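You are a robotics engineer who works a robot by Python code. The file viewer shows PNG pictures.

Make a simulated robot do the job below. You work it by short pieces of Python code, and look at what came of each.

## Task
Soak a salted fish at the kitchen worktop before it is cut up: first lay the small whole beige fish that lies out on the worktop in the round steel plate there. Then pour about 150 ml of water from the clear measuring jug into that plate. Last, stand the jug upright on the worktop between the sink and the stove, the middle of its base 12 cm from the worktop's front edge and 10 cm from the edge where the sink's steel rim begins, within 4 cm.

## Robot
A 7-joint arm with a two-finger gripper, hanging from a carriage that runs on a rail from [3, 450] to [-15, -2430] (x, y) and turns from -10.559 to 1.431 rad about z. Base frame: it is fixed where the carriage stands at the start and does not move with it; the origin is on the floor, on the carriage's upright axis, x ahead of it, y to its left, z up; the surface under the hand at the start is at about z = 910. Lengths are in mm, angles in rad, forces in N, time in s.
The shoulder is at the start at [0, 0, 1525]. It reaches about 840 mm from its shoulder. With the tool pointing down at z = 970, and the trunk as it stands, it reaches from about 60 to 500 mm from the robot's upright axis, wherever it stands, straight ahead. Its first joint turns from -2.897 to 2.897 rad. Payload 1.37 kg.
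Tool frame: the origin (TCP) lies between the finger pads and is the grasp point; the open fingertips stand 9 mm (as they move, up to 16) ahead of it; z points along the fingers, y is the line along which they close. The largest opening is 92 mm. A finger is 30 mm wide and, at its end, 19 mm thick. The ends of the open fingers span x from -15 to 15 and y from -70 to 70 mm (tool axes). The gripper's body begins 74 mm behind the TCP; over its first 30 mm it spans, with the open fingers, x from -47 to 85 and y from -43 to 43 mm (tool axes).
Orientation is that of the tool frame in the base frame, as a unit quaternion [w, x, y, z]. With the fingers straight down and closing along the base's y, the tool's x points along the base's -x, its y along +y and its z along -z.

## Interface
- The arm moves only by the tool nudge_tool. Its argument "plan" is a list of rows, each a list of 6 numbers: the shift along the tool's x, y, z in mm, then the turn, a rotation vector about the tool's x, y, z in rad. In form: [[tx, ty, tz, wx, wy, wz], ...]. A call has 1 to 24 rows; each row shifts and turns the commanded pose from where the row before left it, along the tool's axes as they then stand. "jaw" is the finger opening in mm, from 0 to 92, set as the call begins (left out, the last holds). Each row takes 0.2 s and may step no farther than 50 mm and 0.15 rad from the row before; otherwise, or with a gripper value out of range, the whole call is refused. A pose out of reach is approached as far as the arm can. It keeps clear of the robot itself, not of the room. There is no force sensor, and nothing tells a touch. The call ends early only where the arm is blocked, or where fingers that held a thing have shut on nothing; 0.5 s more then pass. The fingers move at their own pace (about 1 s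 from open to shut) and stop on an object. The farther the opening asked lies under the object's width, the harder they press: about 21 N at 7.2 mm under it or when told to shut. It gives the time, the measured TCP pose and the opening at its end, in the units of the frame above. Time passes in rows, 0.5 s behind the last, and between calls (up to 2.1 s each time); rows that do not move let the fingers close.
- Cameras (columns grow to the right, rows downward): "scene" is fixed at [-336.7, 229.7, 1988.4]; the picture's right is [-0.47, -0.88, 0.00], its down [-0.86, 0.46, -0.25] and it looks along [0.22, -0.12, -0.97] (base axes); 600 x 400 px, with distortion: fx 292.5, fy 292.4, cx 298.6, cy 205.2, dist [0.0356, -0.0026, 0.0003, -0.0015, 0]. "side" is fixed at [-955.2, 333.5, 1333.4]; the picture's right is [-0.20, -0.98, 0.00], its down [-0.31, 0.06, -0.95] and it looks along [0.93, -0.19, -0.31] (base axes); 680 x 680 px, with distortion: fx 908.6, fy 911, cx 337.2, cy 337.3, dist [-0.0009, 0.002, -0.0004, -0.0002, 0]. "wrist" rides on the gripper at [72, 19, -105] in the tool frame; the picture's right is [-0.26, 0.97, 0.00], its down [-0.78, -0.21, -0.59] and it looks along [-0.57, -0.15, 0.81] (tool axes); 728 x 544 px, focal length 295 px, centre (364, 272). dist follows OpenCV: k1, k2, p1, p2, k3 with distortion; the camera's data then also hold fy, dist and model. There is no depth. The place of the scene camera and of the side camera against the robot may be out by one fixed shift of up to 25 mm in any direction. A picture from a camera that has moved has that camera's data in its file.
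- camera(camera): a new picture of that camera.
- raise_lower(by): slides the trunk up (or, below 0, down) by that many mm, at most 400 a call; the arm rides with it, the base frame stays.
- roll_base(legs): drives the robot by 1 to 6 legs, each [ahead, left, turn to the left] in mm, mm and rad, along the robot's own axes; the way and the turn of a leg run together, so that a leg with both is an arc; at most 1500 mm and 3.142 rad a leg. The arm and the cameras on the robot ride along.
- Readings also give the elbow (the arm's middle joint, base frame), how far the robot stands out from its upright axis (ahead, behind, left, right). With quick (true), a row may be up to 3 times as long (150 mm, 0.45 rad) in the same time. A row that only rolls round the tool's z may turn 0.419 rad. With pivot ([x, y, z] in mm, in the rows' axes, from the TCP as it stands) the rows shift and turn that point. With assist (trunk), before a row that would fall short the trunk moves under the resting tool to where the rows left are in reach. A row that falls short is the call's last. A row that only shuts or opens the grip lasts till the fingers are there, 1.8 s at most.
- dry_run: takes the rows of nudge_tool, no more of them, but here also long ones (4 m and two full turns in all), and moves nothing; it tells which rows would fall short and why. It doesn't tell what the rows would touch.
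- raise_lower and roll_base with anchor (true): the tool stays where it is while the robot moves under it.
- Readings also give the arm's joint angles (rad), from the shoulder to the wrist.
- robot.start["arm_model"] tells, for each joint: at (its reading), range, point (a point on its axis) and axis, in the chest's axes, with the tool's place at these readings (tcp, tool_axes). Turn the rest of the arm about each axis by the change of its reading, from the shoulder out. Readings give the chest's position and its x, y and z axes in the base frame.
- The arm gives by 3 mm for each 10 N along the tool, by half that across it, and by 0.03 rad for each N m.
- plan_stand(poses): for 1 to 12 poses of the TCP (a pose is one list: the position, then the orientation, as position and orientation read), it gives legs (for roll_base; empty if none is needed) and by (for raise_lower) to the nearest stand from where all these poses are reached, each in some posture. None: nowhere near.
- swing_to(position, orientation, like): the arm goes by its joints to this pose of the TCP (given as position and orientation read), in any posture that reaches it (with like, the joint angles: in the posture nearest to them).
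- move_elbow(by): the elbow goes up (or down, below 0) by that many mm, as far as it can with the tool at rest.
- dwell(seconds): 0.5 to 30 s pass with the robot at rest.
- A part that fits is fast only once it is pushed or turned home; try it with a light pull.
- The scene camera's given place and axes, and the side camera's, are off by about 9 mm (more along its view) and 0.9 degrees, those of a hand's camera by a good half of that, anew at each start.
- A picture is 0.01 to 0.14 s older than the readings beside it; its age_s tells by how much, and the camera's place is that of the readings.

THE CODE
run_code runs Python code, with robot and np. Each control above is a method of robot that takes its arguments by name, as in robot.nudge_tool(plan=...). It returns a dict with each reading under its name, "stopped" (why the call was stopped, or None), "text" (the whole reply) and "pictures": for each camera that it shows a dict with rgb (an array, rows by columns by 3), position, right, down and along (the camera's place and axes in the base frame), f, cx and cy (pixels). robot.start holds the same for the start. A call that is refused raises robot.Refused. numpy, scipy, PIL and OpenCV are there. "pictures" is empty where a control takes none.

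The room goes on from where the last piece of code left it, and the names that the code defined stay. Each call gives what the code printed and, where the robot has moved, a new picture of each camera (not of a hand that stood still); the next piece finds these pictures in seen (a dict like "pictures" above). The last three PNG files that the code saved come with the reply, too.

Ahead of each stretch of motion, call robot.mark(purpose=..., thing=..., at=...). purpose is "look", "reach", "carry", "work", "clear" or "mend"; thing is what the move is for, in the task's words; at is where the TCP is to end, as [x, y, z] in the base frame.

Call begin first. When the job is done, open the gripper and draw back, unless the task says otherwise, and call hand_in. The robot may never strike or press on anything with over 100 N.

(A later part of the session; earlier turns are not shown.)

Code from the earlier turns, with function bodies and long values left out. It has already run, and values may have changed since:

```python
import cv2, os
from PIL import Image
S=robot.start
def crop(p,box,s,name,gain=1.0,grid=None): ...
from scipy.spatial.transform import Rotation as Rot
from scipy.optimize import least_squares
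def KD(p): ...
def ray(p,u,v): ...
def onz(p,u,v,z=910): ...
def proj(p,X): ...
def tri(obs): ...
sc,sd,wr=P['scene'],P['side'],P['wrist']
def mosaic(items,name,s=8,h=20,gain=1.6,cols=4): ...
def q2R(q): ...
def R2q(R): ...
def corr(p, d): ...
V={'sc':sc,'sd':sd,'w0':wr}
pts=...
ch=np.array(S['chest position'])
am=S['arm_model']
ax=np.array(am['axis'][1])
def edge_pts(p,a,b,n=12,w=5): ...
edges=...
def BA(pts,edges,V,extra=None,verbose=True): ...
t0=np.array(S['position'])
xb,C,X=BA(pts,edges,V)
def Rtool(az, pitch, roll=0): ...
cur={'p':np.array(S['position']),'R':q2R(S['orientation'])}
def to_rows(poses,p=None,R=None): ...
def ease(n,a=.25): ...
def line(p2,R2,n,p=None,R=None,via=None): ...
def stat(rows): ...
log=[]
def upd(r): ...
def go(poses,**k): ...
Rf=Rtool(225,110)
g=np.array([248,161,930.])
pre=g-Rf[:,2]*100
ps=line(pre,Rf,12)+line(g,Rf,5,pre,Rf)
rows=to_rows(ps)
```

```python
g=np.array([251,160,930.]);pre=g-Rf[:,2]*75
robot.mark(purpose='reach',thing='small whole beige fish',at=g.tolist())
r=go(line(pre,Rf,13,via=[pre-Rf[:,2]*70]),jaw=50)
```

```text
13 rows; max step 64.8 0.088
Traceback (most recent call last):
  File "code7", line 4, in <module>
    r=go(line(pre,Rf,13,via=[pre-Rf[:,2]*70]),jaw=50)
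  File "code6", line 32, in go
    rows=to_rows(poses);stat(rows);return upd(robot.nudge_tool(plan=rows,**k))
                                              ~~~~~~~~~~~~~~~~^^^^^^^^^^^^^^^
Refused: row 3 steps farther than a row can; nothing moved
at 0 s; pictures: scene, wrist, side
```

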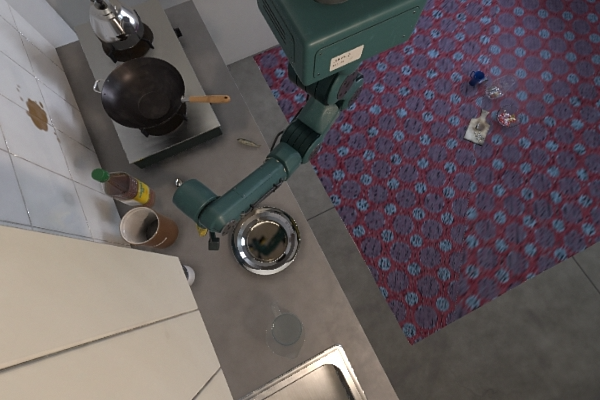

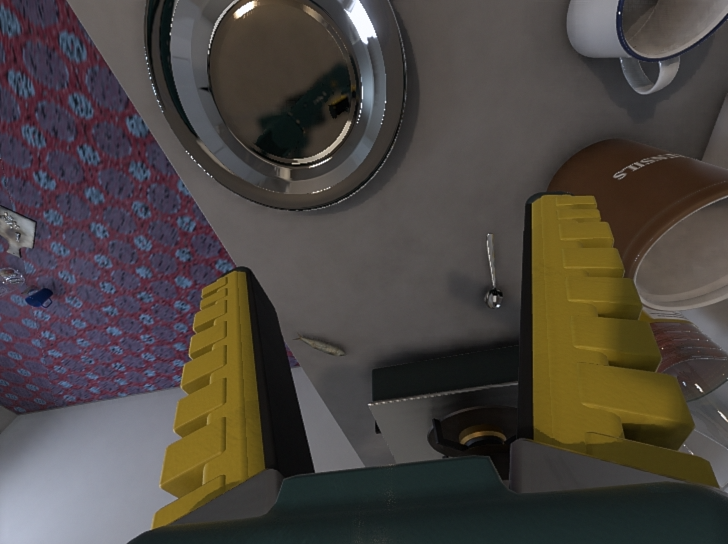

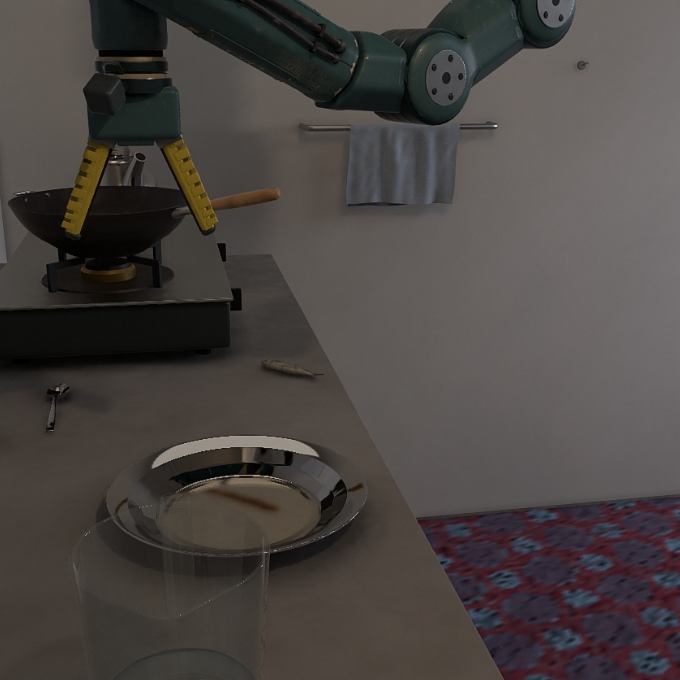

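```python
def line(p2,R2,n,p=None,R=None,via=None,a=.25):
    p=cur['p'] if p is None else np.array(p,float);R=cur['R'] if R is None else R;p2=np.array(p2,float)
    w=Rot.from_matrix(R.T@R2).as_rotvec();cp=[p]+[np.array(v,float) for v in (via or [])]+[p2]
    def bez(s):
        c=list(cp)
        while len(c)>1: c=[a*(1-s)+b*s for a,b in zip(c,c[1:])]
        return c[0]
    T=np.linspace(0,1,200);B=np.array([bez(t) for t in T]);L=np.r_[0,np.cumsum(np.linalg.norm(np.diff(B,axis=0),axis=1)+1e-9)];L/=L[-1]
    return [(bez(np.interp(s,L,T)),R@Rot.from_rotvec(w*s).as_matrix()) for s in ease(n,a)]
robot.mark(purpose='reach',thing='small whole beige fish',at=g.tolist())
r=go(line(pre,Rf,13,via=[pre-Rf[:,2]*70]),jaw=50)
```

```text
13 rows; max step 43.5 0.088
time: 3.1
position: [233.9, 138.1, 998.0]
orientation: [0.162, -0.376, 0.91, 0.066]
grip_width: 50.3
joint angles: [-0.752, -0.965, 0.948, 1.461, 0.01, -1.093, -0.037]
elbow: [-70.8, -69.5, 1277.7]
joints allow a turn about the tool's z of: [2.967, -2.967]
trunk travel left (down, up): [-564.0, 96.0]
robot x, y, heading: [2.3, 2.1, 0.002]
stands out: [286.0, 176.0, 181.0, 169.0]
chest position: [0.4, -0.1, 1525.9]
chest axes: [[1.0, 0.0, 0.0], [0.0, 1.0, 0.0], [0.0, 0.0, 1.0]]
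at 3 s; pictures: scene, wrist, side
```

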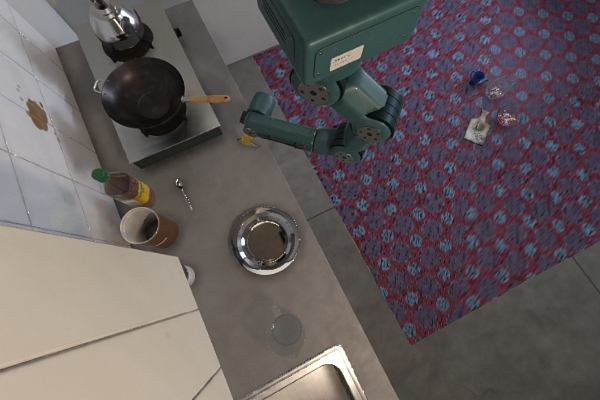

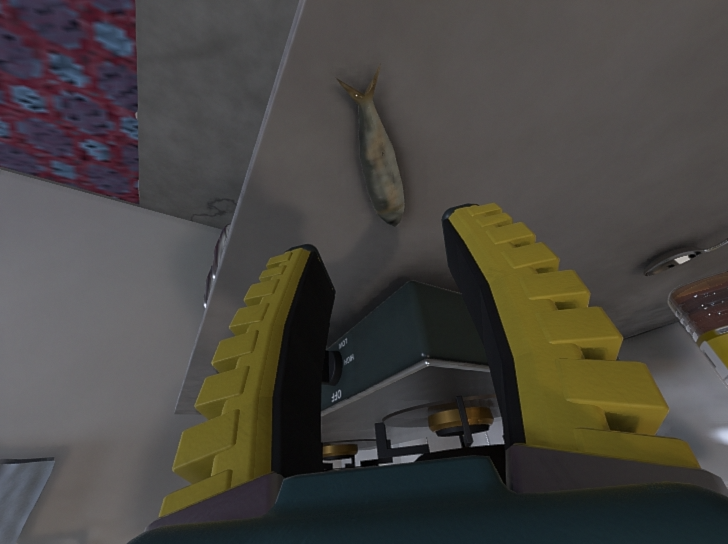

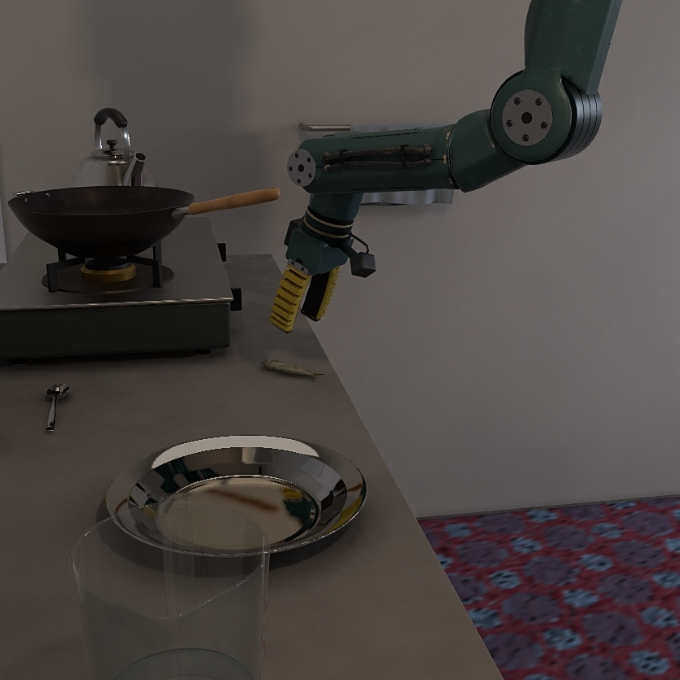

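```python
w1=seen['wrist'];sd1=seen['side'];sc1=seen['scene'];r1=cur['r']
mosaic([(w1,360,92),(w1,393,215),(w1,427,361),(w1,680,260),(sd1,526,118),(sd1,300,168),(sc1,368,132),(sc1,246,128),(sd1,283,325),(sd1,314,315),(sd1,363,264),(w1,410,283)],'a.png')
crop(sd1,(250,190,400,390),5,'b.png',1.8,10)
crop(w1,(240,50,540,350),3.5,'c.png',1.8,20)
w1c=corr(w1,xb[12:18])
for w in (w1,w1c): print(onz(w,394,226,916),onz(w,363,99,916),onz(w,380,165,918))
def FK(q,r=None):
    r=r or cur['r'];T=np.eye(4);out=[]
    for i in range(7):
        p=np.array(am['point'][i]);a=np.array(am['axis'][i]);a=a/np.linalg.norm(a)
        out.append((T[:3,:3]@p+T[:3,3],T[:3,:3]@a))
        Ri=Rot.from_rotvec(a*(q[i]-am['at'][i])).as_matrix();M=np.eye(4);M[:3,:3]=Ri;M[:3,3]=p-Ri@p;T=T@M
    A=np.array(r['chest axes']).T;c=np.array(r['chest position'])
    return A@(T[:3,:3]@am['tcp']+T[:3,3])+c,A@T[:3,:3]@np.array(am['tool_axes']).T,[(A@p+c,A@a) for p,a in out]
p_,R_,J=FK(r1['joint angles']);print(p_,cur['p']);print(R_-cur['R'])
```

```text
[271.981 197.638 916.   ] [202.844 128.838 916.   ] [230.104 156.785 918.   ]
[276.316 192.407 916.   ] [210.611 128.195 916.   ] [236.507 154.282 918.   ]
[233.977 138.522 999.158] [233.9 138.1 998. ]
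[[ 0.002 -0.002 -0.   ]
 [-0.002 -0.002 -0.001]
 [ 0.001 -0.001 -0.   ]]
at 3 s; pictures: a.png, b.png, c.png
```

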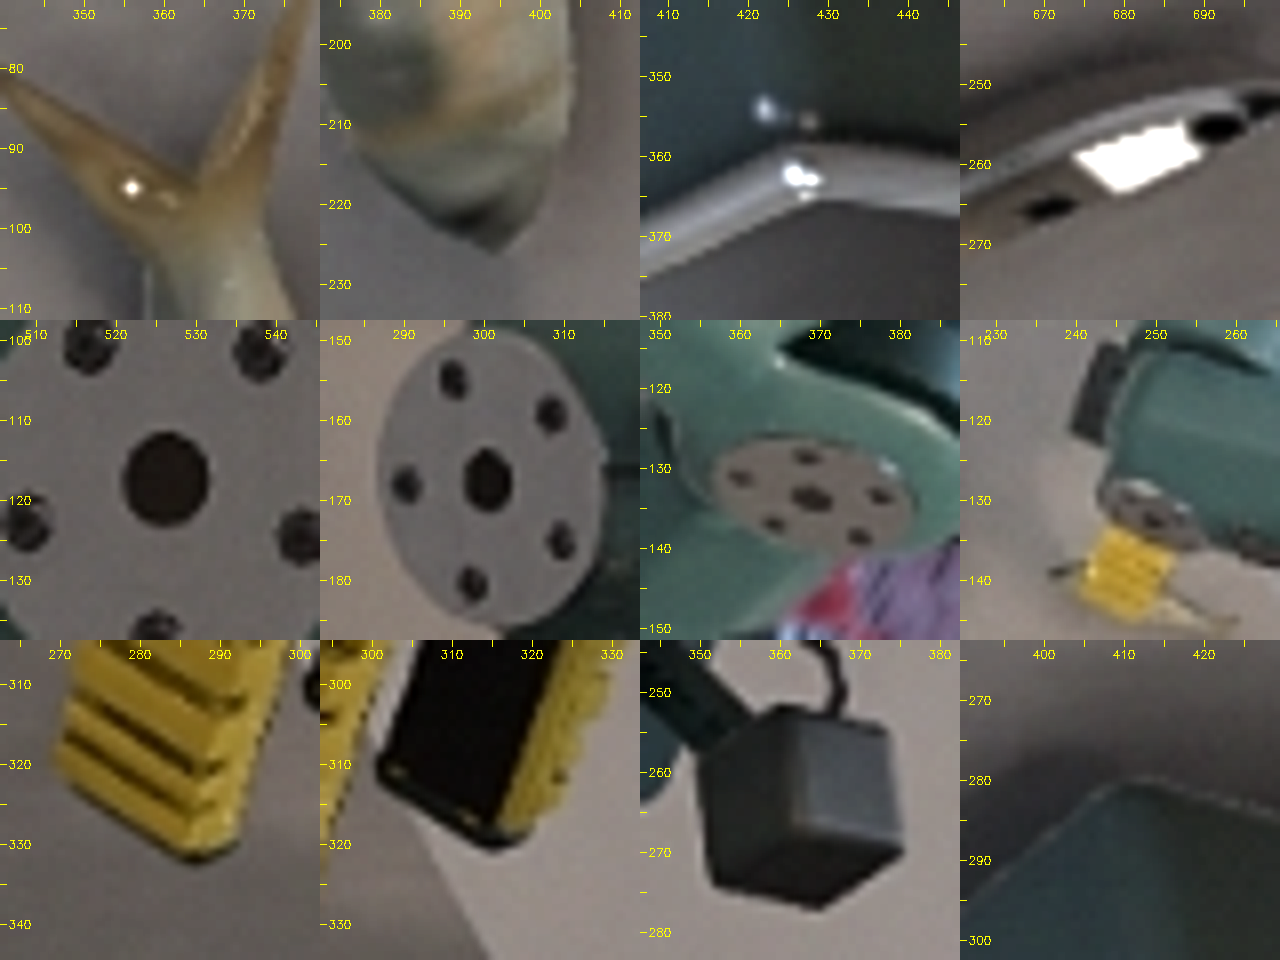

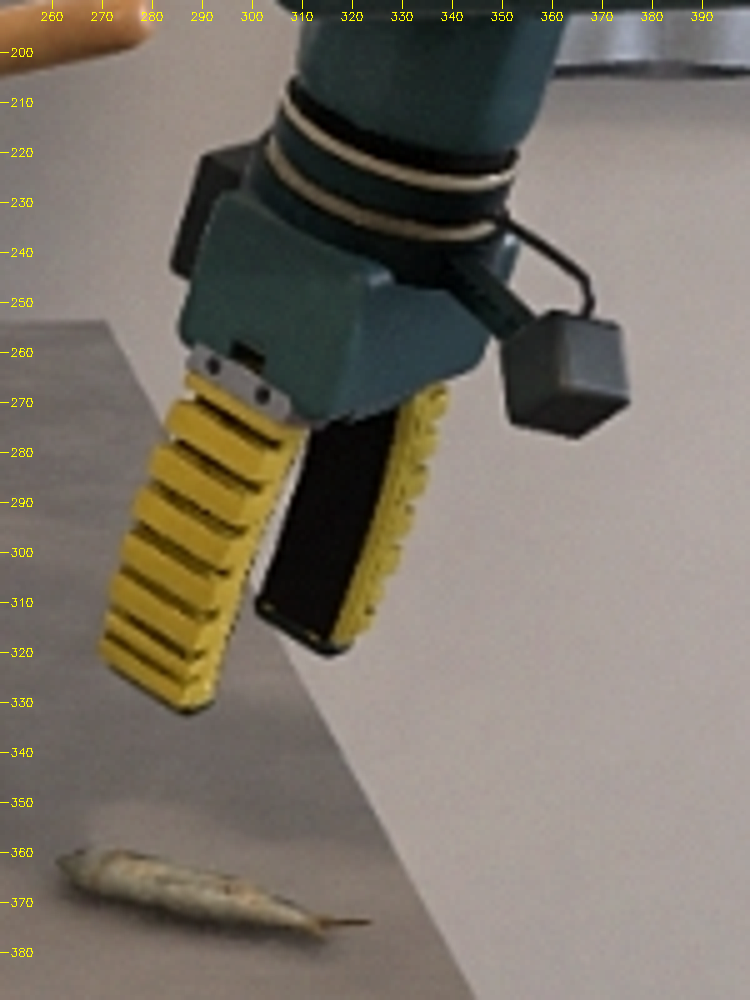

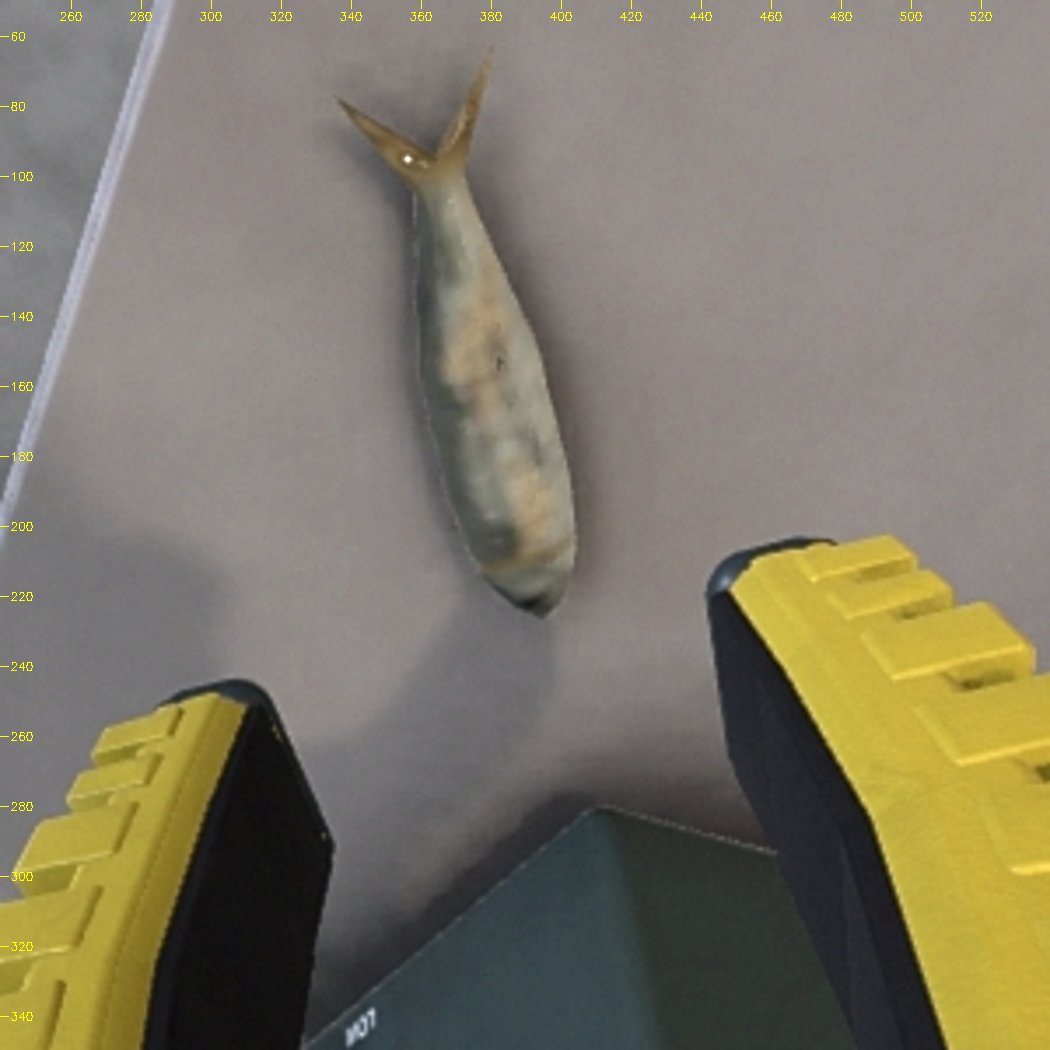

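```python
V['w1']=w1
pts['stove']['w1']=(427,362);pts['head']['w1']=(394.5,225);pts['fork']['w1']=(364.5,98);pts['corner']['w1']=(175,414)
pts['e4b']={'sd':(526.2,117.4),'sc':(368.8,133.5)};pts['e6b']={'sd':(300.5,167.5),'sc':(249.5,132)}
pts['fa']={'w1':(313,249),'sd':(315,319)};pts['fb']={'w1':(334,291),'sd':(301,311)};pts['fc']={'w1':(443,219)};pts['fd']={'w1':(449,268)}
edges['w1']=edge_pts(w1,(305,8),(232,232),6,2)
J1=J;p1=cur['p'].copy();R1=cur['R'].copy()
def extra1(x,C,X):
    r=list(np.cross(X['e4b']-J1[3][0],J1[3][1])/1.5)+list(np.cross(X['e6b']-J1[5][0],J1[5][1])/1.5)
    r+=[((X['e4b']-J1[3][0])@J1[3][1]-(X['e4']-ch-am['point'][3])@ax)/1.5,((X['e6b']-J1[5][0])@J1[5][1]-(X['e6']-ch-am['point'][5])@ax)/1.5]
    a,b,c,d=[R1.T@(X[k]-p1) for k in('fa','fb','fc','fd')]
    r+=list((a-b*[-1,1,1])/.7)+list((a-c*[1,-1,1])/.7)+list((a-d*[-1,-1,1])/.7)+[(a[0]-14)/1,(a[2]-13)/2]
    return r
xb,C,X=BA(pts,edges,V,extra1)
print([R1.T@(X[k]-p1) for k in('fa','fb','fc','fd')])
for uv in [(358,130),(386,130),(361,160),(396,160),(366,185),(403,190),(376,208),(403,208)]: print(uv,onz(C['w1'],*uv,917))
```

```text
cost 110.61559312581808 181 max 49.013957394348154
[-2.235 -0.369  5.055 -0.     0.001 -0.018]
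[ 3.027 -1.952 -2.754  0.008 -0.    -0.007]
[-8.047 -2.094 12.113  0.004 -0.007  0.005]
[ 11.57  -11.517  11.548 910.279  88.866  -0.006]
stove [ 307.429  221.799 1001.87 ] {'sc': [-0.0, -0.4], 'sd': [0.2, -0.5], 'w0': [0.1, -1.2], 'w1': [0.1, -0.1]}
head [274.533 186.923 915.94 ] {'sc': [0.0, -0.0], 'sd': [0.1, -0.3], 'w0': [-0.1, -0.6], 'w1': [0.0, 0.2]}
fork [209.413 123.515 916.547] {'sc': [0.8, 0.0], 'sd': [-0.9, -0.1], 'w0': [0.4, 0.2], 'w1': [-0.1, -0.1]}
spoonb [206.398 459.701 919.194] {'sc': [-0.0, 0.3], 'sd': [0.4, 0.3], 'w0': [0.4, 0.7]}
spoone [ 84.714 459.258 912.813] {'sd': [-0.2, 0.2], 'w0': [-0.2, 0.1]}
corner [992.789  83.45  910.236] {'sc': [-0.1, 0.1], 'sd': [-0.1, 0.1], 'w1': [-2.1, 0.4]}
wok [ 284.814  156.536 1153.659] {'sc': [-0.0, 0.0], 'sd': [0.0, 0.0]}
e4 [ -64.356   38.865 1316.641] {'sc': [0.3, -0.6], 'sd': [-1.1, 0.3]}
e3 [ -12.71   -92.803 1391.509] {'sd': [-0.0, -0.1]}
e6 [-168.669  296.962 1408.738] {'sc': [0.0, 0.0]}
spout [-515.51   328.408 1052.333] {'sc': [-0.6, 0.2], 'sd': [0.5, 0.0]}
tipmid [ -90.605  336.557 1176.612] {'sd': [0.2, -0.2]}
flange [ -83.896  336.094 1332.533] {'sd': [-0.2, 0.0]}
camb [-161.587  357.014 1307.447] {'sc': [-0.4, 0.2], 'sd': [0.6, 0.1]}
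e4b [ -96.916  -35.641 1281.08 ] {'sd': [1.0, -0.2], 'sc': [-24.5, 21.4]}
e6b [ 115.72   152.912 1209.446] {'sd': [0.2, 0.0], 'sc': [-0.1, -0.0]}
fa [247.374 113.866 982.922] {'w1': [0.2, 0.1], 'sd': [-0.3, 0.5]}
fb [263.227 130.488 990.951] {'w1': [-0.3, 0.7], 'sd': [0.1, 0.4]}
fc [209.893 151.998 983.222] {'w1': [-0.2, -0.3]}
fd [226.143 168.011 991.419] {'w1': [-0.0, -0.1]}
[array([ 12.301, -26.653,  11.596]), array([-12.022, -26.076,  11.967]), array([11.837, 26.813, 11.349]), array([-12.404,  26.678,  11.513])]
(358, 130) [224.198 128.289 917.   ]
(386, 130) [217.554 141.166 917.   ]
(361, 160) [238.591 138.292 917.   ]
(396, 160) [229.638 156.115 917.   ]
(366, 185) [252.203 149.598 917.   ]
(403, 190) [245.239 172.634 917.   ]
(376, 208) [265.472 165.185 917.   ]
(403, 208) [257.594 181.784 917.   ]
at 3 s; pictures: none, as the robot has not moved
```

```python
pts['e4b']={'sd':(526.2,117.4)}
def cal(p,kind,x):
    if kind.startswith('w'):
        o=corr(p,x[12:18]);o['f']=p['f']*(1+x[24]);o['dist']=np.array([x[25],0,0,0,0]);o['cx']=p['cx']+x[26];o['cy']=p['cy']+x[27]
    else:
        o=corr(p,x[0:6] if kind.startswith('sc') else x[6:12]);o['position']=o['position']+x[18:21]
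        s=1+(x[28] if kind.startswith('sc') else x[29]);o['f']=p['f']*s;o['fy']=p['fy']*s
    return o
def BA(pts,edges,V,extra=None,verbose=True,init=None):
    names=list(pts);X0=[]
    for n in names:
        ob=[(V[k],*uv) for k,uv in pts[n].items()]
        X0.append(init[n] if init and n in init else tri(ob)[0] if len(ob)>1 else (lambda o,d:o+d*800)(*ray(*ob[0])))
    x0=np.r_[np.zeros(21),910,90,-0.00625,np.zeros(6),np.ravel(X0)]
    def unpack(x): return {k:cal(p,k,x) for k,p in V.items()},dict(zip(names,x[30:].reshape(-1,3)))
    def res(x):
        C,X=unpack(x);r=[]
        r+=list(x[0:3]/[4,4,8])+list(x[3:6]/.01)+list(x[6:9]/[4,4,8])+list(x[9:12]/.01)+list(x[12:15]/[2.5,2.5,4])+list(x[15:18]/.0055)+list(x[18:21]/12)
        r+=[(x[21]-910)/3,(x[23]+.00625)/.002]+list(x[24:30]/[.015,.02,2,2,.01,.01])
        for n in names:
            for k,uv in pts[n].items(): r+=list((proj(C[k],X[n])[0]-uv)/(0.5 if k.startswith('sc') else 1.0)/(3 if n in('spout','camb','wok','spoonb') else 1))
        for k,e in edges.items():
            for u in e:
                Y=onz(C[k],*u,x[21]); r.append((Y[1]-x[22]-x[23]*Y[0])/2)
        for n,i in(('e3',2),('e4',3),('e6',5)): r+=list(np.cross(X[n]-ch-am['point'][i],ax)/1.5)
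        r+=list((X['tipmid']-(t0+[-5,0,-9]))/[6,1,2]); r+=list((X['flange']-(t0+[0,0,150]))/[1,1,30])
        r+=[(X['corner'][2]-x[21])/.5,(X['corner'][1]-x[22]-x[23]*X['corner'][0])/1,(X['head'][2]-x[21]-7)/3,(X['spoone'][2]-x[21]-2)/2,(X['fork'][2]-x[21]-6)/3]
        if extra: r+=list(extra(x,C,X))
        return np.array(r)
    s=least_squares(res,x0,loss='soft_l1',f_scale=2,x_scale='jac',max_nfev=40);C,X=unpack(s.x)
    if verbose:
        print('cost',s.cost,len(s.fun),'max',np.abs(s.fun).max());print(s.x[:6],s.x[6:12],s.x[12:18],s.x[18:24],s.x[24:30],sep='\n')
        for n in names: print(n,X[n],{k:np.round(proj(C[k],X[n])[0]-uv,1).tolist() for k,uv in pts[n].items()})
    return s.x,C,X
xb,C,X=BA(pts,edges,V,extra1,init=X)
print([R1.T@(X[k]-p1) for k in('fa','fb','fc','fd')])
for uv in [(361,160),(396,160),(366,185),(403,190)]: print(uv,onz(C['w1'],*uv,917))
```

```text
cost 20.17230475689519 185 max 3.1638786738526594
[-1.526 -0.975 -0.877 -0.003  0.002 -0.019]
[ 2.219 -0.854 -0.499  0.007  0.    -0.007]
[-7.91  -1.836  9.47  -0.    -0.005  0.006]
[ 12.26  -12.341  13.342 909.953  88.026  -0.005]
[ 0.008 -0.009  0.93   1.821  0.002 -0.002]
stove [ 306.894  221.371 1002.413] {'sc': [-0.0, -0.4], 'sd': [0.2, -0.8], 'w0': [0.2, -0.9], 'w1': [0.1, -0.2]}
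head [274.097 186.508 915.989] {'sc': [-0.0, -0.0], 'sd': [0.1, -0.3], 'w0': [0.1, -0.2], 'w1': [0.0, 0.0]}
fork [208.682 123.063 916.509] {'sc': [0.7, 0.1], 'sd': [-0.8, 0.1], 'w0': [0.3, 0.4], 'w1': [-0.1, -0.0]}
spoonb [205.749 459.421 919.265] {'sc': [0.2, 0.2], 'sd': [0.2, 0.3], 'w0': [0.5, 0.7]}
spoone [ 84.321 458.784 912.77 ] {'sd': [-0.2, 0.3], 'w0': [-0.3, 0.2]}
corner [992.582  82.97  909.914] {'sc': [-0.1, 0.1], 'sd': [-0.1, 0.1], 'w1': [-1.2, 0.3]}
wok [ 285.853  155.956 1153.456] {'sc': [-0.1, 0.0], 'sd': [0.2, 0.0]}
e4 [ -65.416   38.172 1316.914] {'sc': [0.0, -0.0], 'sd': [-0.0, 0.2]}
e3 [ -12.472  -92.69  1391.613] {'sd': [-0.0, -0.0]}
e6 [-168.555  297.131 1408.638] {'sc': [-0.0, -0.0]}
spout [-518.853  327.864 1055.652] {'sc': [-0.5, 0.2], 'sd': [0.4, 0.0]}
tipmid [ -90.478  336.364 1176.64 ] {'sd': [0.1, -0.2]}
flange [ -83.893  335.945 1332.385] {'sd': [-0.3, 0.0]}
camb [-162.13   356.968 1307.419] {'sc': [-0.1, 0.1], 'sd': [0.2, 0.0]}
e4b [ -99.89   -33.236 1281.181] {'sd': [-0.1, 0.2]}
e6b [ 116.055  152.507 1209.497] {'sd': [0.4, -0.0], 'sc': [-0.3, 0.1]}
fa [247.507 113.512 982.814] {'w1': [0.1, 0.1], 'sd': [-0.3, 0.6]}
fb [263.575 130.317 990.924] {'w1': [-0.4, 0.7], 'sd': [-0.1, 0.3]}
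fc [209.477 152.189 983.148] {'w1': [-0.3, -0.4]}
fd [225.992 168.426 991.443] {'w1': [-0.1, -0.1]}
[array([ 12.484, -26.998,  11.644]), array([-12.131, -26.443,  12.036]), array([12.013, 27.242, 11.363]), array([-12.587,  27.079,  11.553])]
(361, 160) [238.127 137.902 917.   ]
(396, 160) [229.129 155.81  917.   ]
(366, 185) [251.838 149.247 917.   ]
(403, 190) [244.851 172.373 917.   ]
at 3 s; pictures: none, as the robot has not moved
```

```python
Rg=Rtool(225,105);g=np.array([245,156.5,930.])
robot.mark(purpose='reach',thing='small whole beige fish',at=g.tolist())
r=go(line(g,Rg,5),jaw=42)
r=upd(robot.nudge_tool(plan=[[0]*6],jaw=12))
```

```text
5 rows; max step 18.8 0.024
time: 4.5
position: [243.8, 158.5, 930.5]
orientation: [0.121, -0.379, 0.916, 0.05]
grip_width: 42.5
joint angles: [-0.787, -0.696, 0.829, 1.171, -0.002, -1.044, 0.002]
elbow: [-33.6, -32.6, 1255.4]
joints allow a turn about the tool's z of: [2.967, -2.967]
trunk travel left (down, up): [-564.0, 96.0]
robot x, y, heading: [2.3, 2.1, 0.002]
stands out: [286.0, 154.0, 209.0, 154.0]
chest position: [0.4, -0.1, 1525.9]
chest axes: [[1.0, 0.0, 0.0], [0.0, 1.0, 0.0001], [0.0, -0.0001, 1.0]]
time: 5.8
position: [244.3, 159.0, 930.9]
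orientation: [0.121, -0.38, 0.916, 0.049]
grip_width: 15.3
joint angles: [-0.787, -0.7, 0.833, 1.175, -0.002, -1.047, 0.002]
elbow: [-33.6, -32.6, 1255.4]
joints allow a turn about the tool's z of: [2.967, -2.967]
trunk travel left (down, up): [-564.0, 96.0]
robot x, y, heading: [2.3, 2.1, 0.002]
stands out: [286.0, 154.0, 209.0, 154.0]
chest position: [0.4, -0.1, 1525.9]
chest axes: [[1.0, 0.0, 0.0], [0.0, 1.0, 0.0], [0.0, 0.0, 1.0]]
at 6 s; pictures: scene, wrist, side
```

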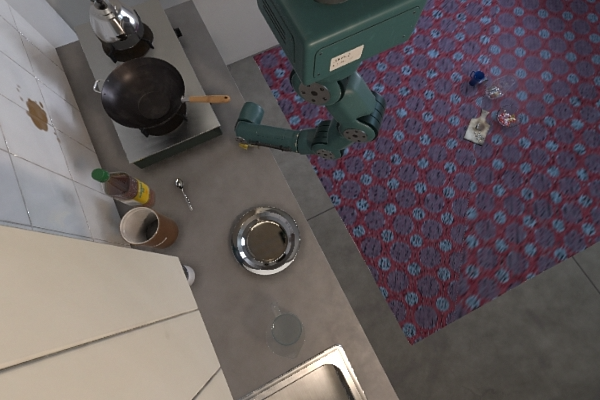

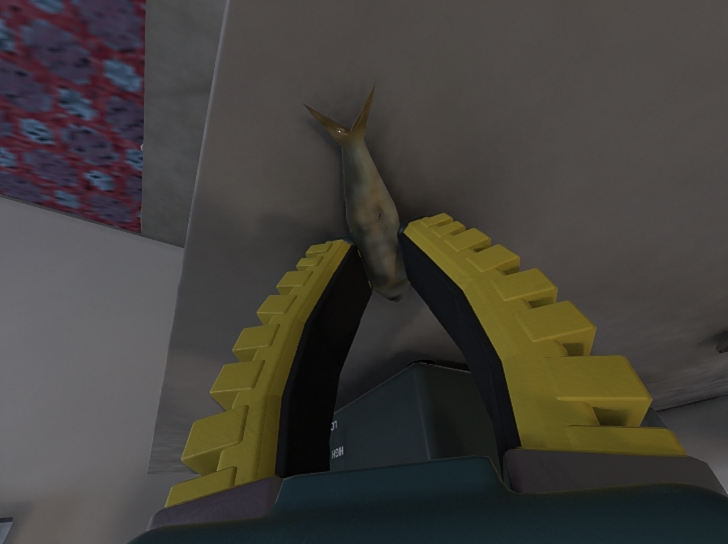

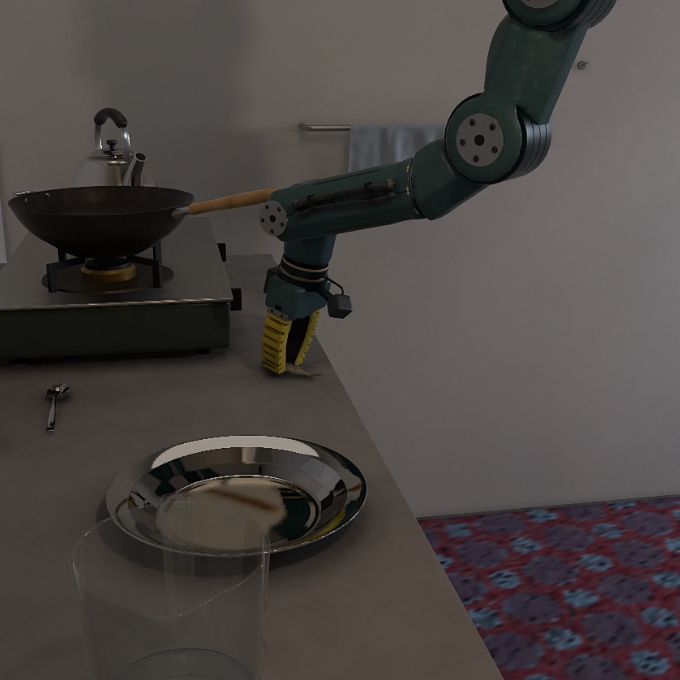

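```python
w2=seen['wrist'];sd2=seen['side'];r2=cur['r']
def circ_res(cam,uvs,c,r):
    return [np.hypot(*(onz(cam,*u,c[2])[:2]-c[:2]))-r for u in uvs]
def fitc(obs,x0):
    s=least_squares(lambda x:np.concatenate([circ_res(c,u,x[:3],x[3]) for c,u in obs]),x0);return s.x,np.abs(s.fun).max()
print('rim',fitc([(C['w0'],[(144,40),(160,110),(200,167),(295,210),(350,197),(390,150),(407,75),(397,15)]),(C['sd'],[(106,500),(240,435),(368,490),(225,556),(150,545),(330,535)]),(C['sc'],[(231.5,240),(266,206.5),(300.3,240),(265,274.5)])],[-150,255,935,120]))
print('floor',fitc([(C['w0'],[(207,60),(225,120),(296,166),(345,142),(361,92),(345,35)]),(C['sd'],[(155,516),(240,474),(321,508)]),(C['sc'],[(247,240),(266,220.5),(287,240),(267,261.5)])],[-150,255,915,75]))
def overlay(p,cam,box,s,name,curves,gain=1.5,grid=20):
    crop(p,box,s,name,gain,grid);a=np.array(Image.open(name))
    for Y,col in curves:
        for u,v in proj(cam,Y):
            if abs(u)<5000 and abs(v)<5000: cv2.circle(a,(int((u+.5-box[0])*s),int((v+.5-box[1])*s)),1,col,-1)
    Image.fromarray(a).save(name)
crop(sd,(90,420,390,580),4,'a.png',1.5,20)
crop(wr,(130,0,430,230),4,'b.png',1.5,20)
crop(sd2,(240,320,350,400),8,'c.png',1.8,10)
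```

```text
rim (array([-148.838,  256.437,  938.511,  124.909]), np.float64(2.155480613140057))
floor (array([-149.738,  257.036,  914.509,   78.013]), np.float64(6.976258079673528))
at 6 s; pictures: a.png, b.png, c.png
```

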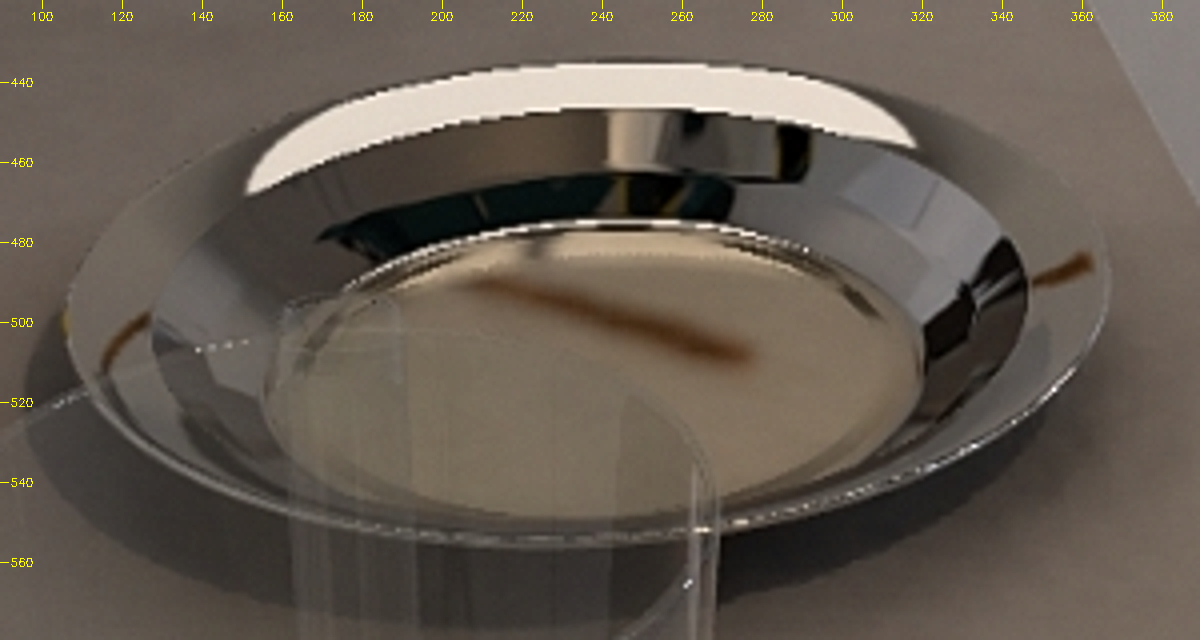

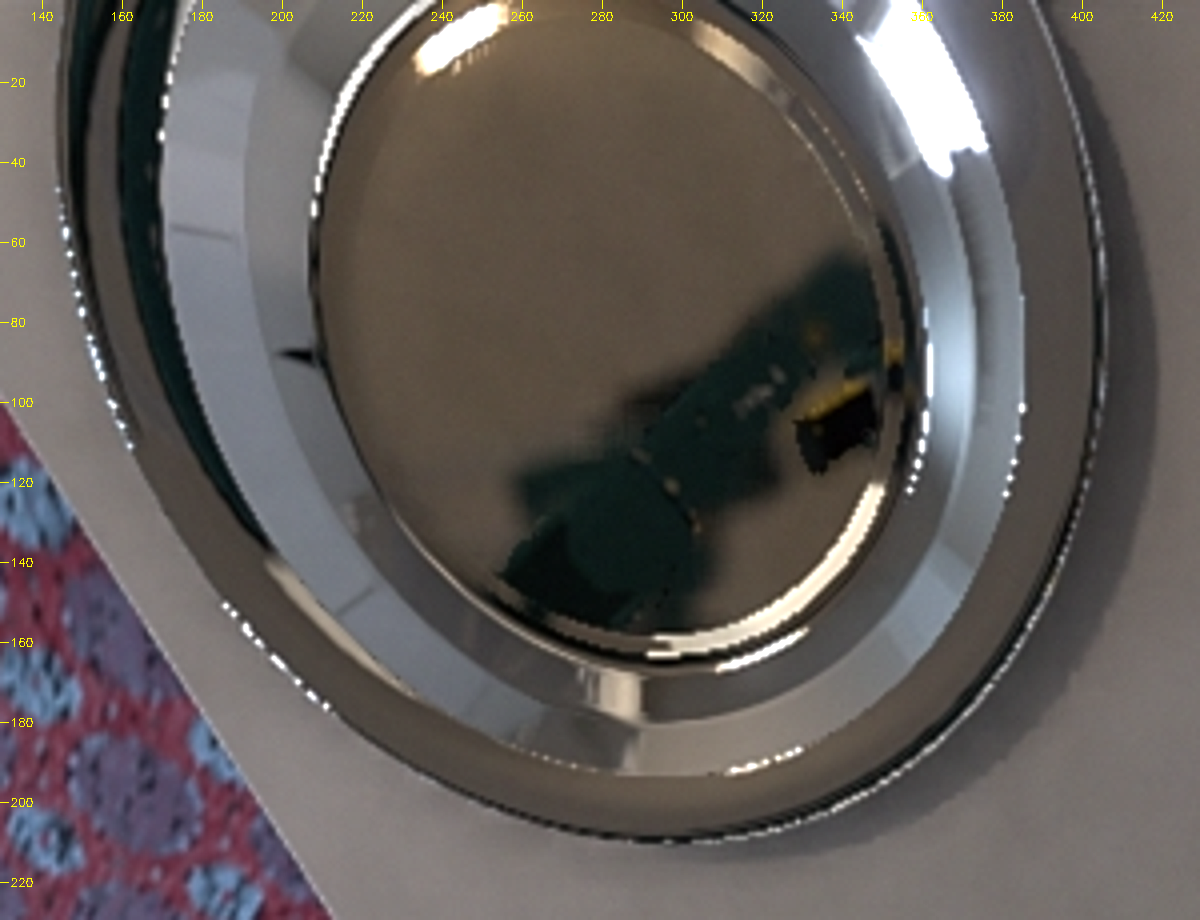

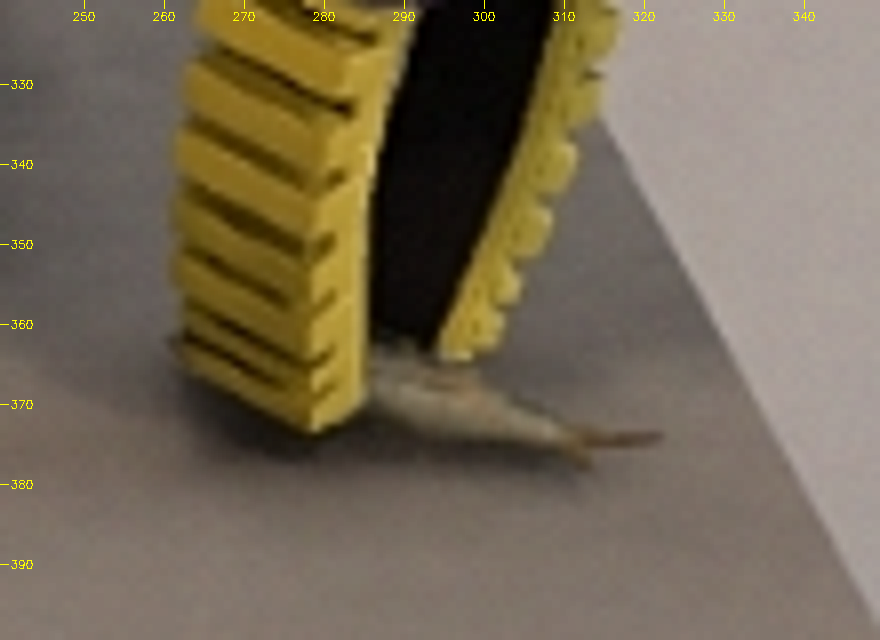

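```python
Rp=Rtool(200,105);gp=np.array([-141,247,935.5])
p0=cur['p']
ps=line(gp,Rp,17,via=[p0+[-35,-25,110],gp+[20,0,130]])
rows=to_rows(ps);stat(rows);d=robot.dry_run(plan=rows)['text'];print(d)
if 'every row' in d:
    robot.mark(purpose='carry',thing='small whole beige fish',at=gp.tolist())
    r=go(ps)
    crop(robot.camera(camera='side')['pictures']['side'],(170,450,330,550),7,'a.png',1.5,10)
```

```text
17 rows; max step 36.5 0.034
every row is in reach
17 rows; max step 36.5 0.034
time: 6.5
position: [234.7, 155.5, 952.6]
orientation: [0.122, -0.371, 0.919, 0.048]
grip_width: 12.4
joint angles: [-0.819, -0.787, 0.876, 1.265, -0.017, -1.093, 0.058]
elbow: [-41.7, -44.6, 1264.8]
joints allow a turn about the tool's z of: [2.793, -2.967]
trunk travel left (down, up): [-564.0, 96.0]
robot x, y, heading: [2.3, 2.1, 0.002]
stands out: [286.0, 158.0, 205.0, 164.0]
chest position: [0.4, -0.1, 1525.9]
chest axes: [[1.0, 0.0, 0.0], [0.0, 1.0, 0.0], [0.0, 0.0, 1.0]]
stopped in row 3: the held thing left the tool; the commanded pose is now the measured one
at 7 s; pictures: scene, wrist, side, a.png
```

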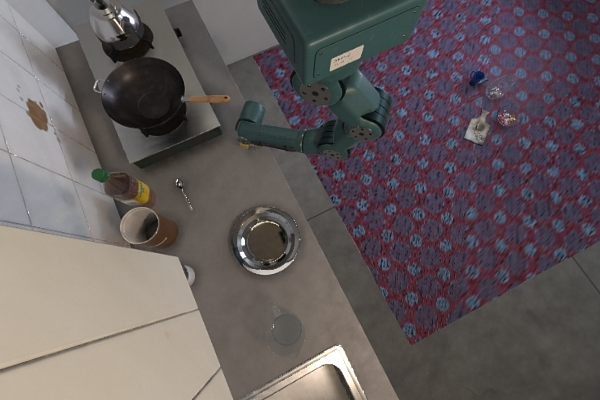

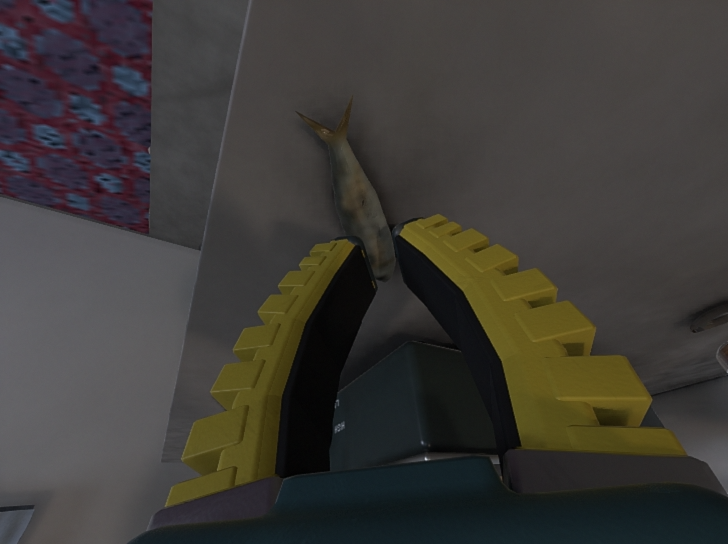

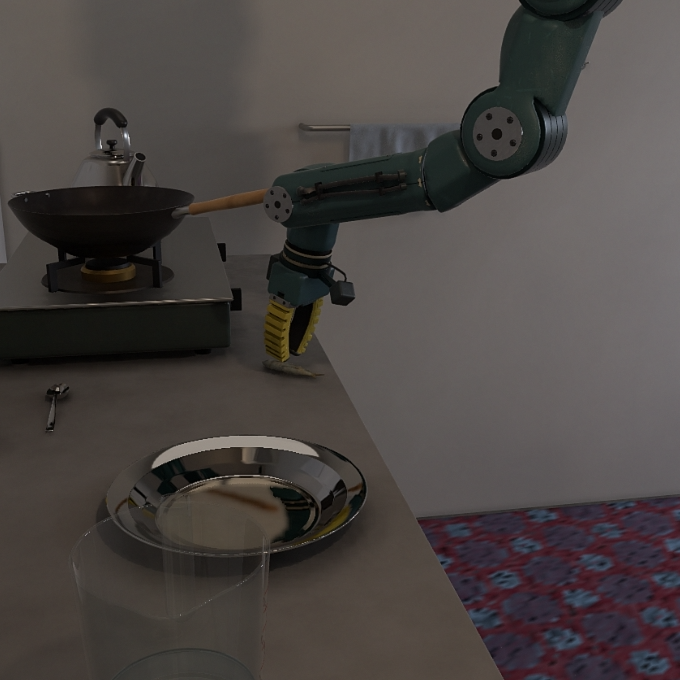

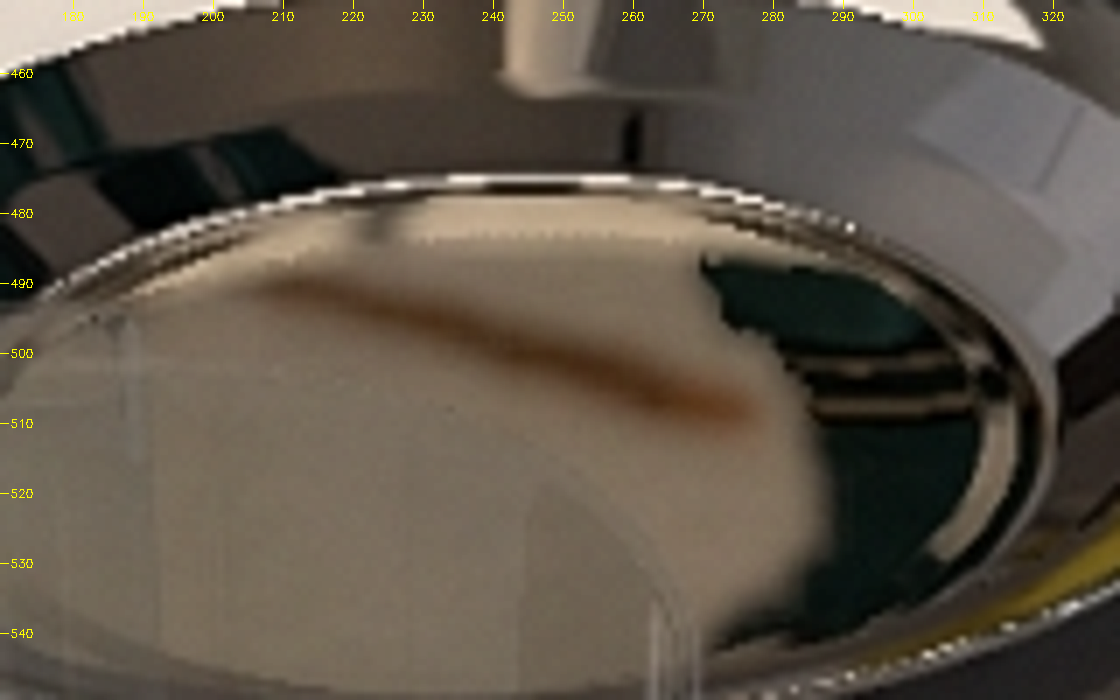

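```python
w3=seen['wrist'];sd3=seen['side'];r3=cur['r']
crop(w3,(290,190,470,320),6,'a.png',2.2,10)
a=[]
for i,p in enumerate((sd1,sd2,sd3)):
    crop(p,(250,340,335,390),8,'t.png',2.0,10);a.append(np.array(Image.open('t.png')))
os.remove('t.png')
Image.fromarray(np.vstack(a)).save('b.png')
crop(w2,(290,190,470,320),6,'c.png',2.2,10)
c2,c3=cal(w2,'w',xb),cal(w3,'w',xb)
print(tri([(C['w1'],336,77),(c2,304,103),(C['sd'],323.5,374)]),tri([(C['w1'],380,63),(c2,375,85)]))
print(tri([(c3,295,110),(C['sd'],325,374)]))
```

```text
(array([206.169, 108.006, 916.771]), [1.0, 0.9, 0.5]) (array([197.894, 128.461, 894.789]), [0.5, 0.5])
(array([206.156, 106.375, 916.916]), [0.0, 0.0])
at 7 s; pictures: a.png, b.png, c.png
```

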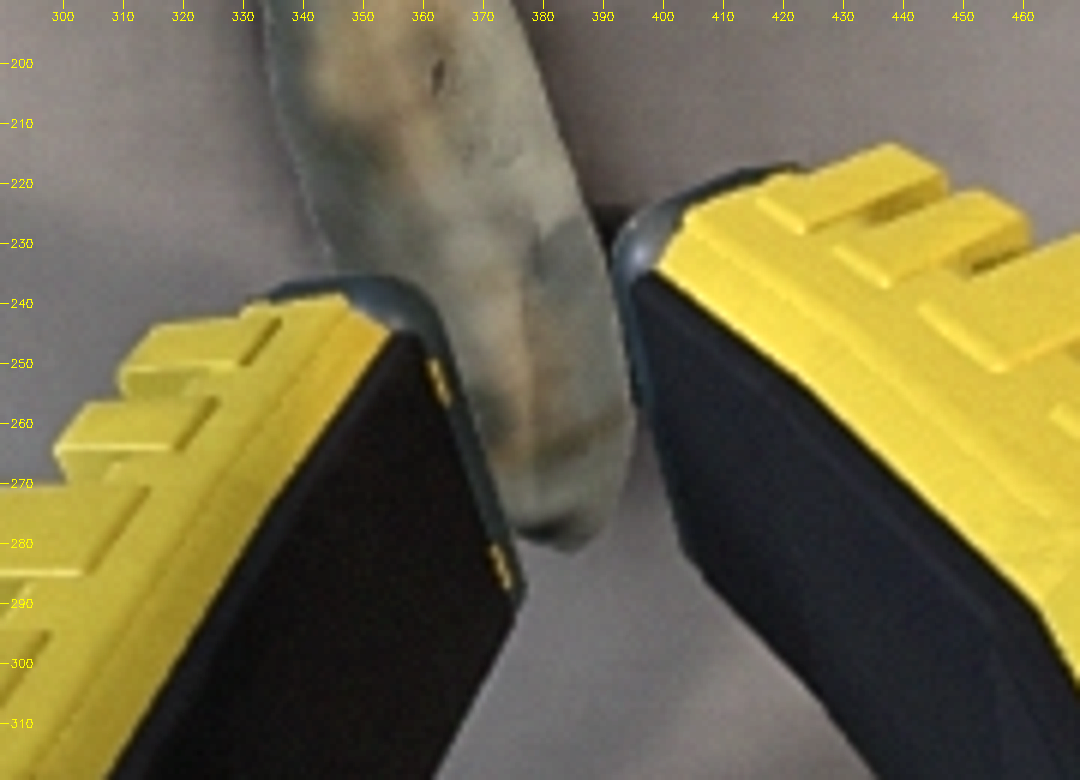

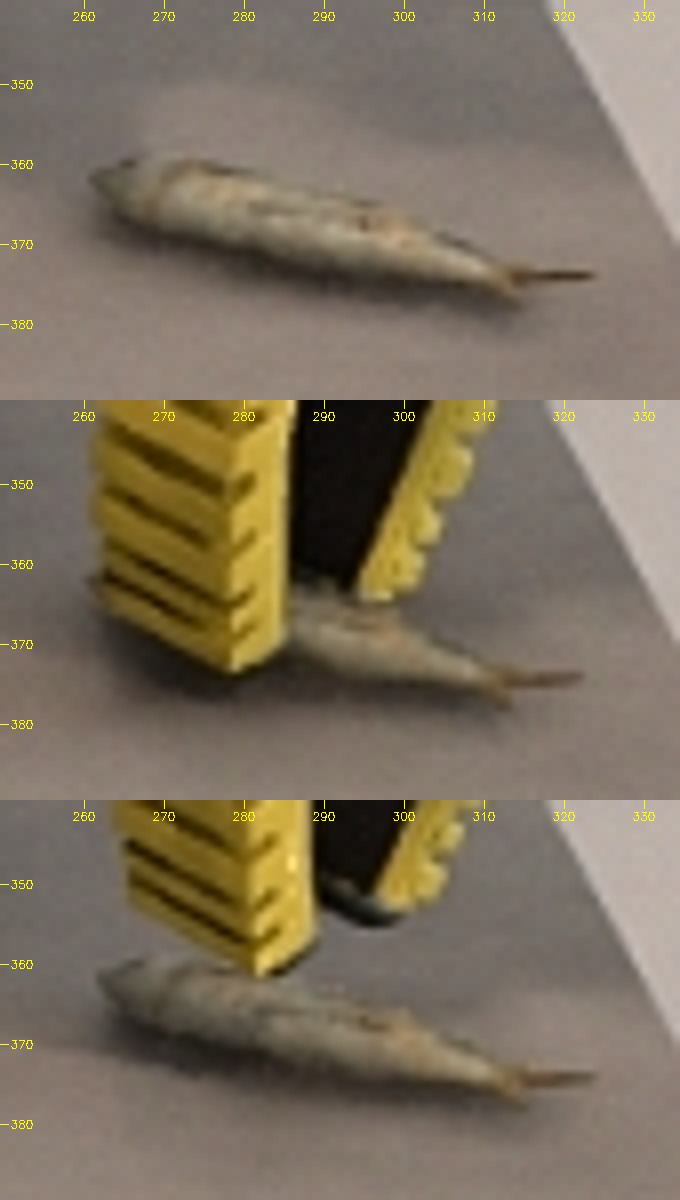

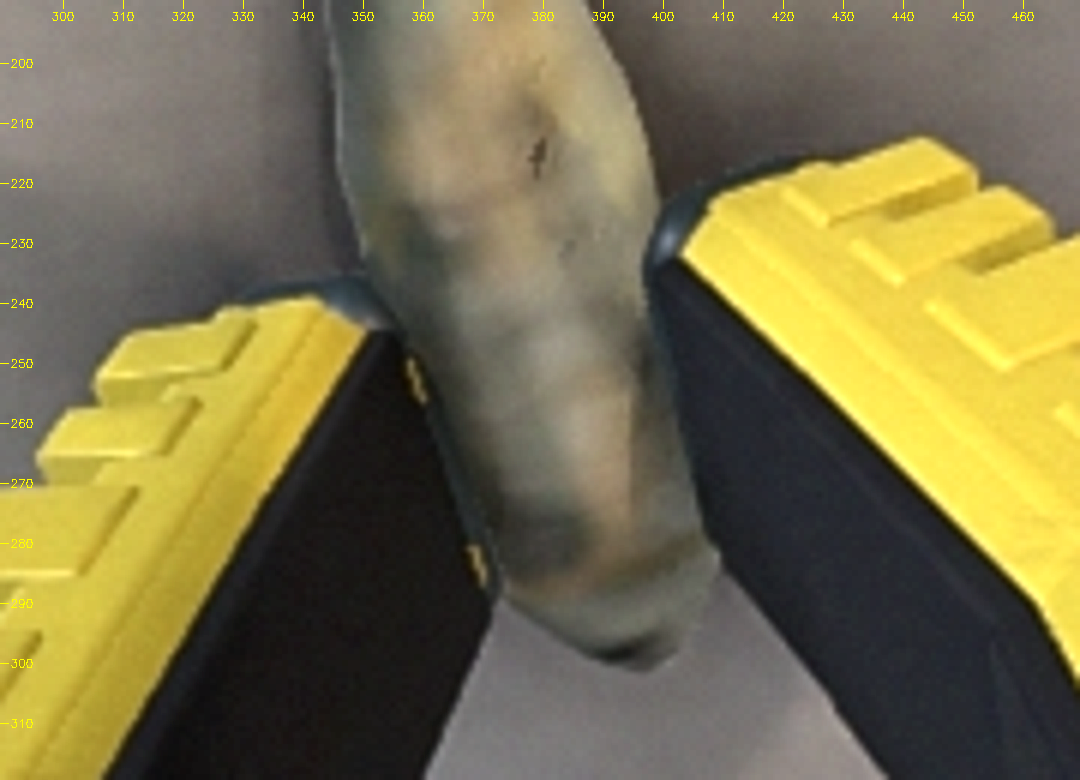

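```python
def intool(c,r,uv,xp):
    R=q2R(r['orientation']);o,d=ray(c,*uv);o=R.T@(o-np.array(r['position']));d=R.T@d;return o+d*(xp-o[0])/d[0]
R2=q2R(r2['orientation'])
for uv,xp in [((355,245),12.4),((372,289),-12.4),((398,234),12.4),((408,281),-12.4)]:
    t=intool(c2,r2,uv,xp);print(t,np.array(r2['position'])+R2@t, 'raw cam',intool(w2,r2,uv,xp*15/12.4))
for uv in [(385,281),(336,140),(334,195),(376,195),(345,232),(390,230),(361,240),(395,258)]: print(uv,onz(c3,*uv,916))
# lowest finger corner in the side view
for yy in (12,16,20,24):
    o,d=ray(C['sd'],278.5,374);o=R2.T@(o-np.array(r2['position']));d=R2.T@d;t=o+d*(yy-o[1])/d[1];print(t,np.array(r2['position'])+R2@t)
R3=q2R(r3['orientation'])
for yy in (10,14,18,22):
    o,d=ray(C['sd'],282.5,362.3);o=R3.T@(o-np.array(r3['position']));d=R3.T@d;t=o+d*(yy-o[1])/d[1];print(t,np.array(r3['position'])+R3@t)
```

```text
[12.4   -9.865  8.172] [244.33  145.033 919.819] raw cam [15.     0.062 -3.602]
[-12.4    -9.378   9.446] [261.135 162.571 925.005] raw cam [-15.     -0.504   4.544]
[12.4    7.787  8.54 ] [231.906 157.572 919.425] raw cam [15.    17.373 -2.988]
[-12.4     7.15    9.545] [249.457 174.267 924.873] raw cam [-15.     16.834   4.837]
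(385, 281) [276.4   186.624 916.   ]
(336, 140) [209.849 123.558 916.   ]
(334, 195) [232.8   133.042 916.   ]
(376, 195) [224.627 149.822 916.   ]
(345, 232) [250.517 146.99  916.   ]
(390, 230) [239.67  166.851 916.   ]
(361, 240) [252.007 156.876 916.   ]
(395, 258) [256.227 180.732 916.   ]
[ 6.211 12.    19.682] [235.199 166.805 910.255]
[ 8.706 16.    17.079] [230.188 167.452 912.115]
[11.201 20.    14.476] [225.176 168.1   913.975]
[13.695 24.    11.873] [220.164 168.747 915.835]
[ 6.696 10.    21.588] [227.182 162.071 929.99 ]
[ 9.289 14.    19.009] [222.117 162.75  931.798]
[11.883 18.    16.429] [217.052 163.429 933.605]
[14.477 22.    13.85 ] [211.987 164.108 935.412]
at 7 s; pictures: none, as the robot has not moved
```

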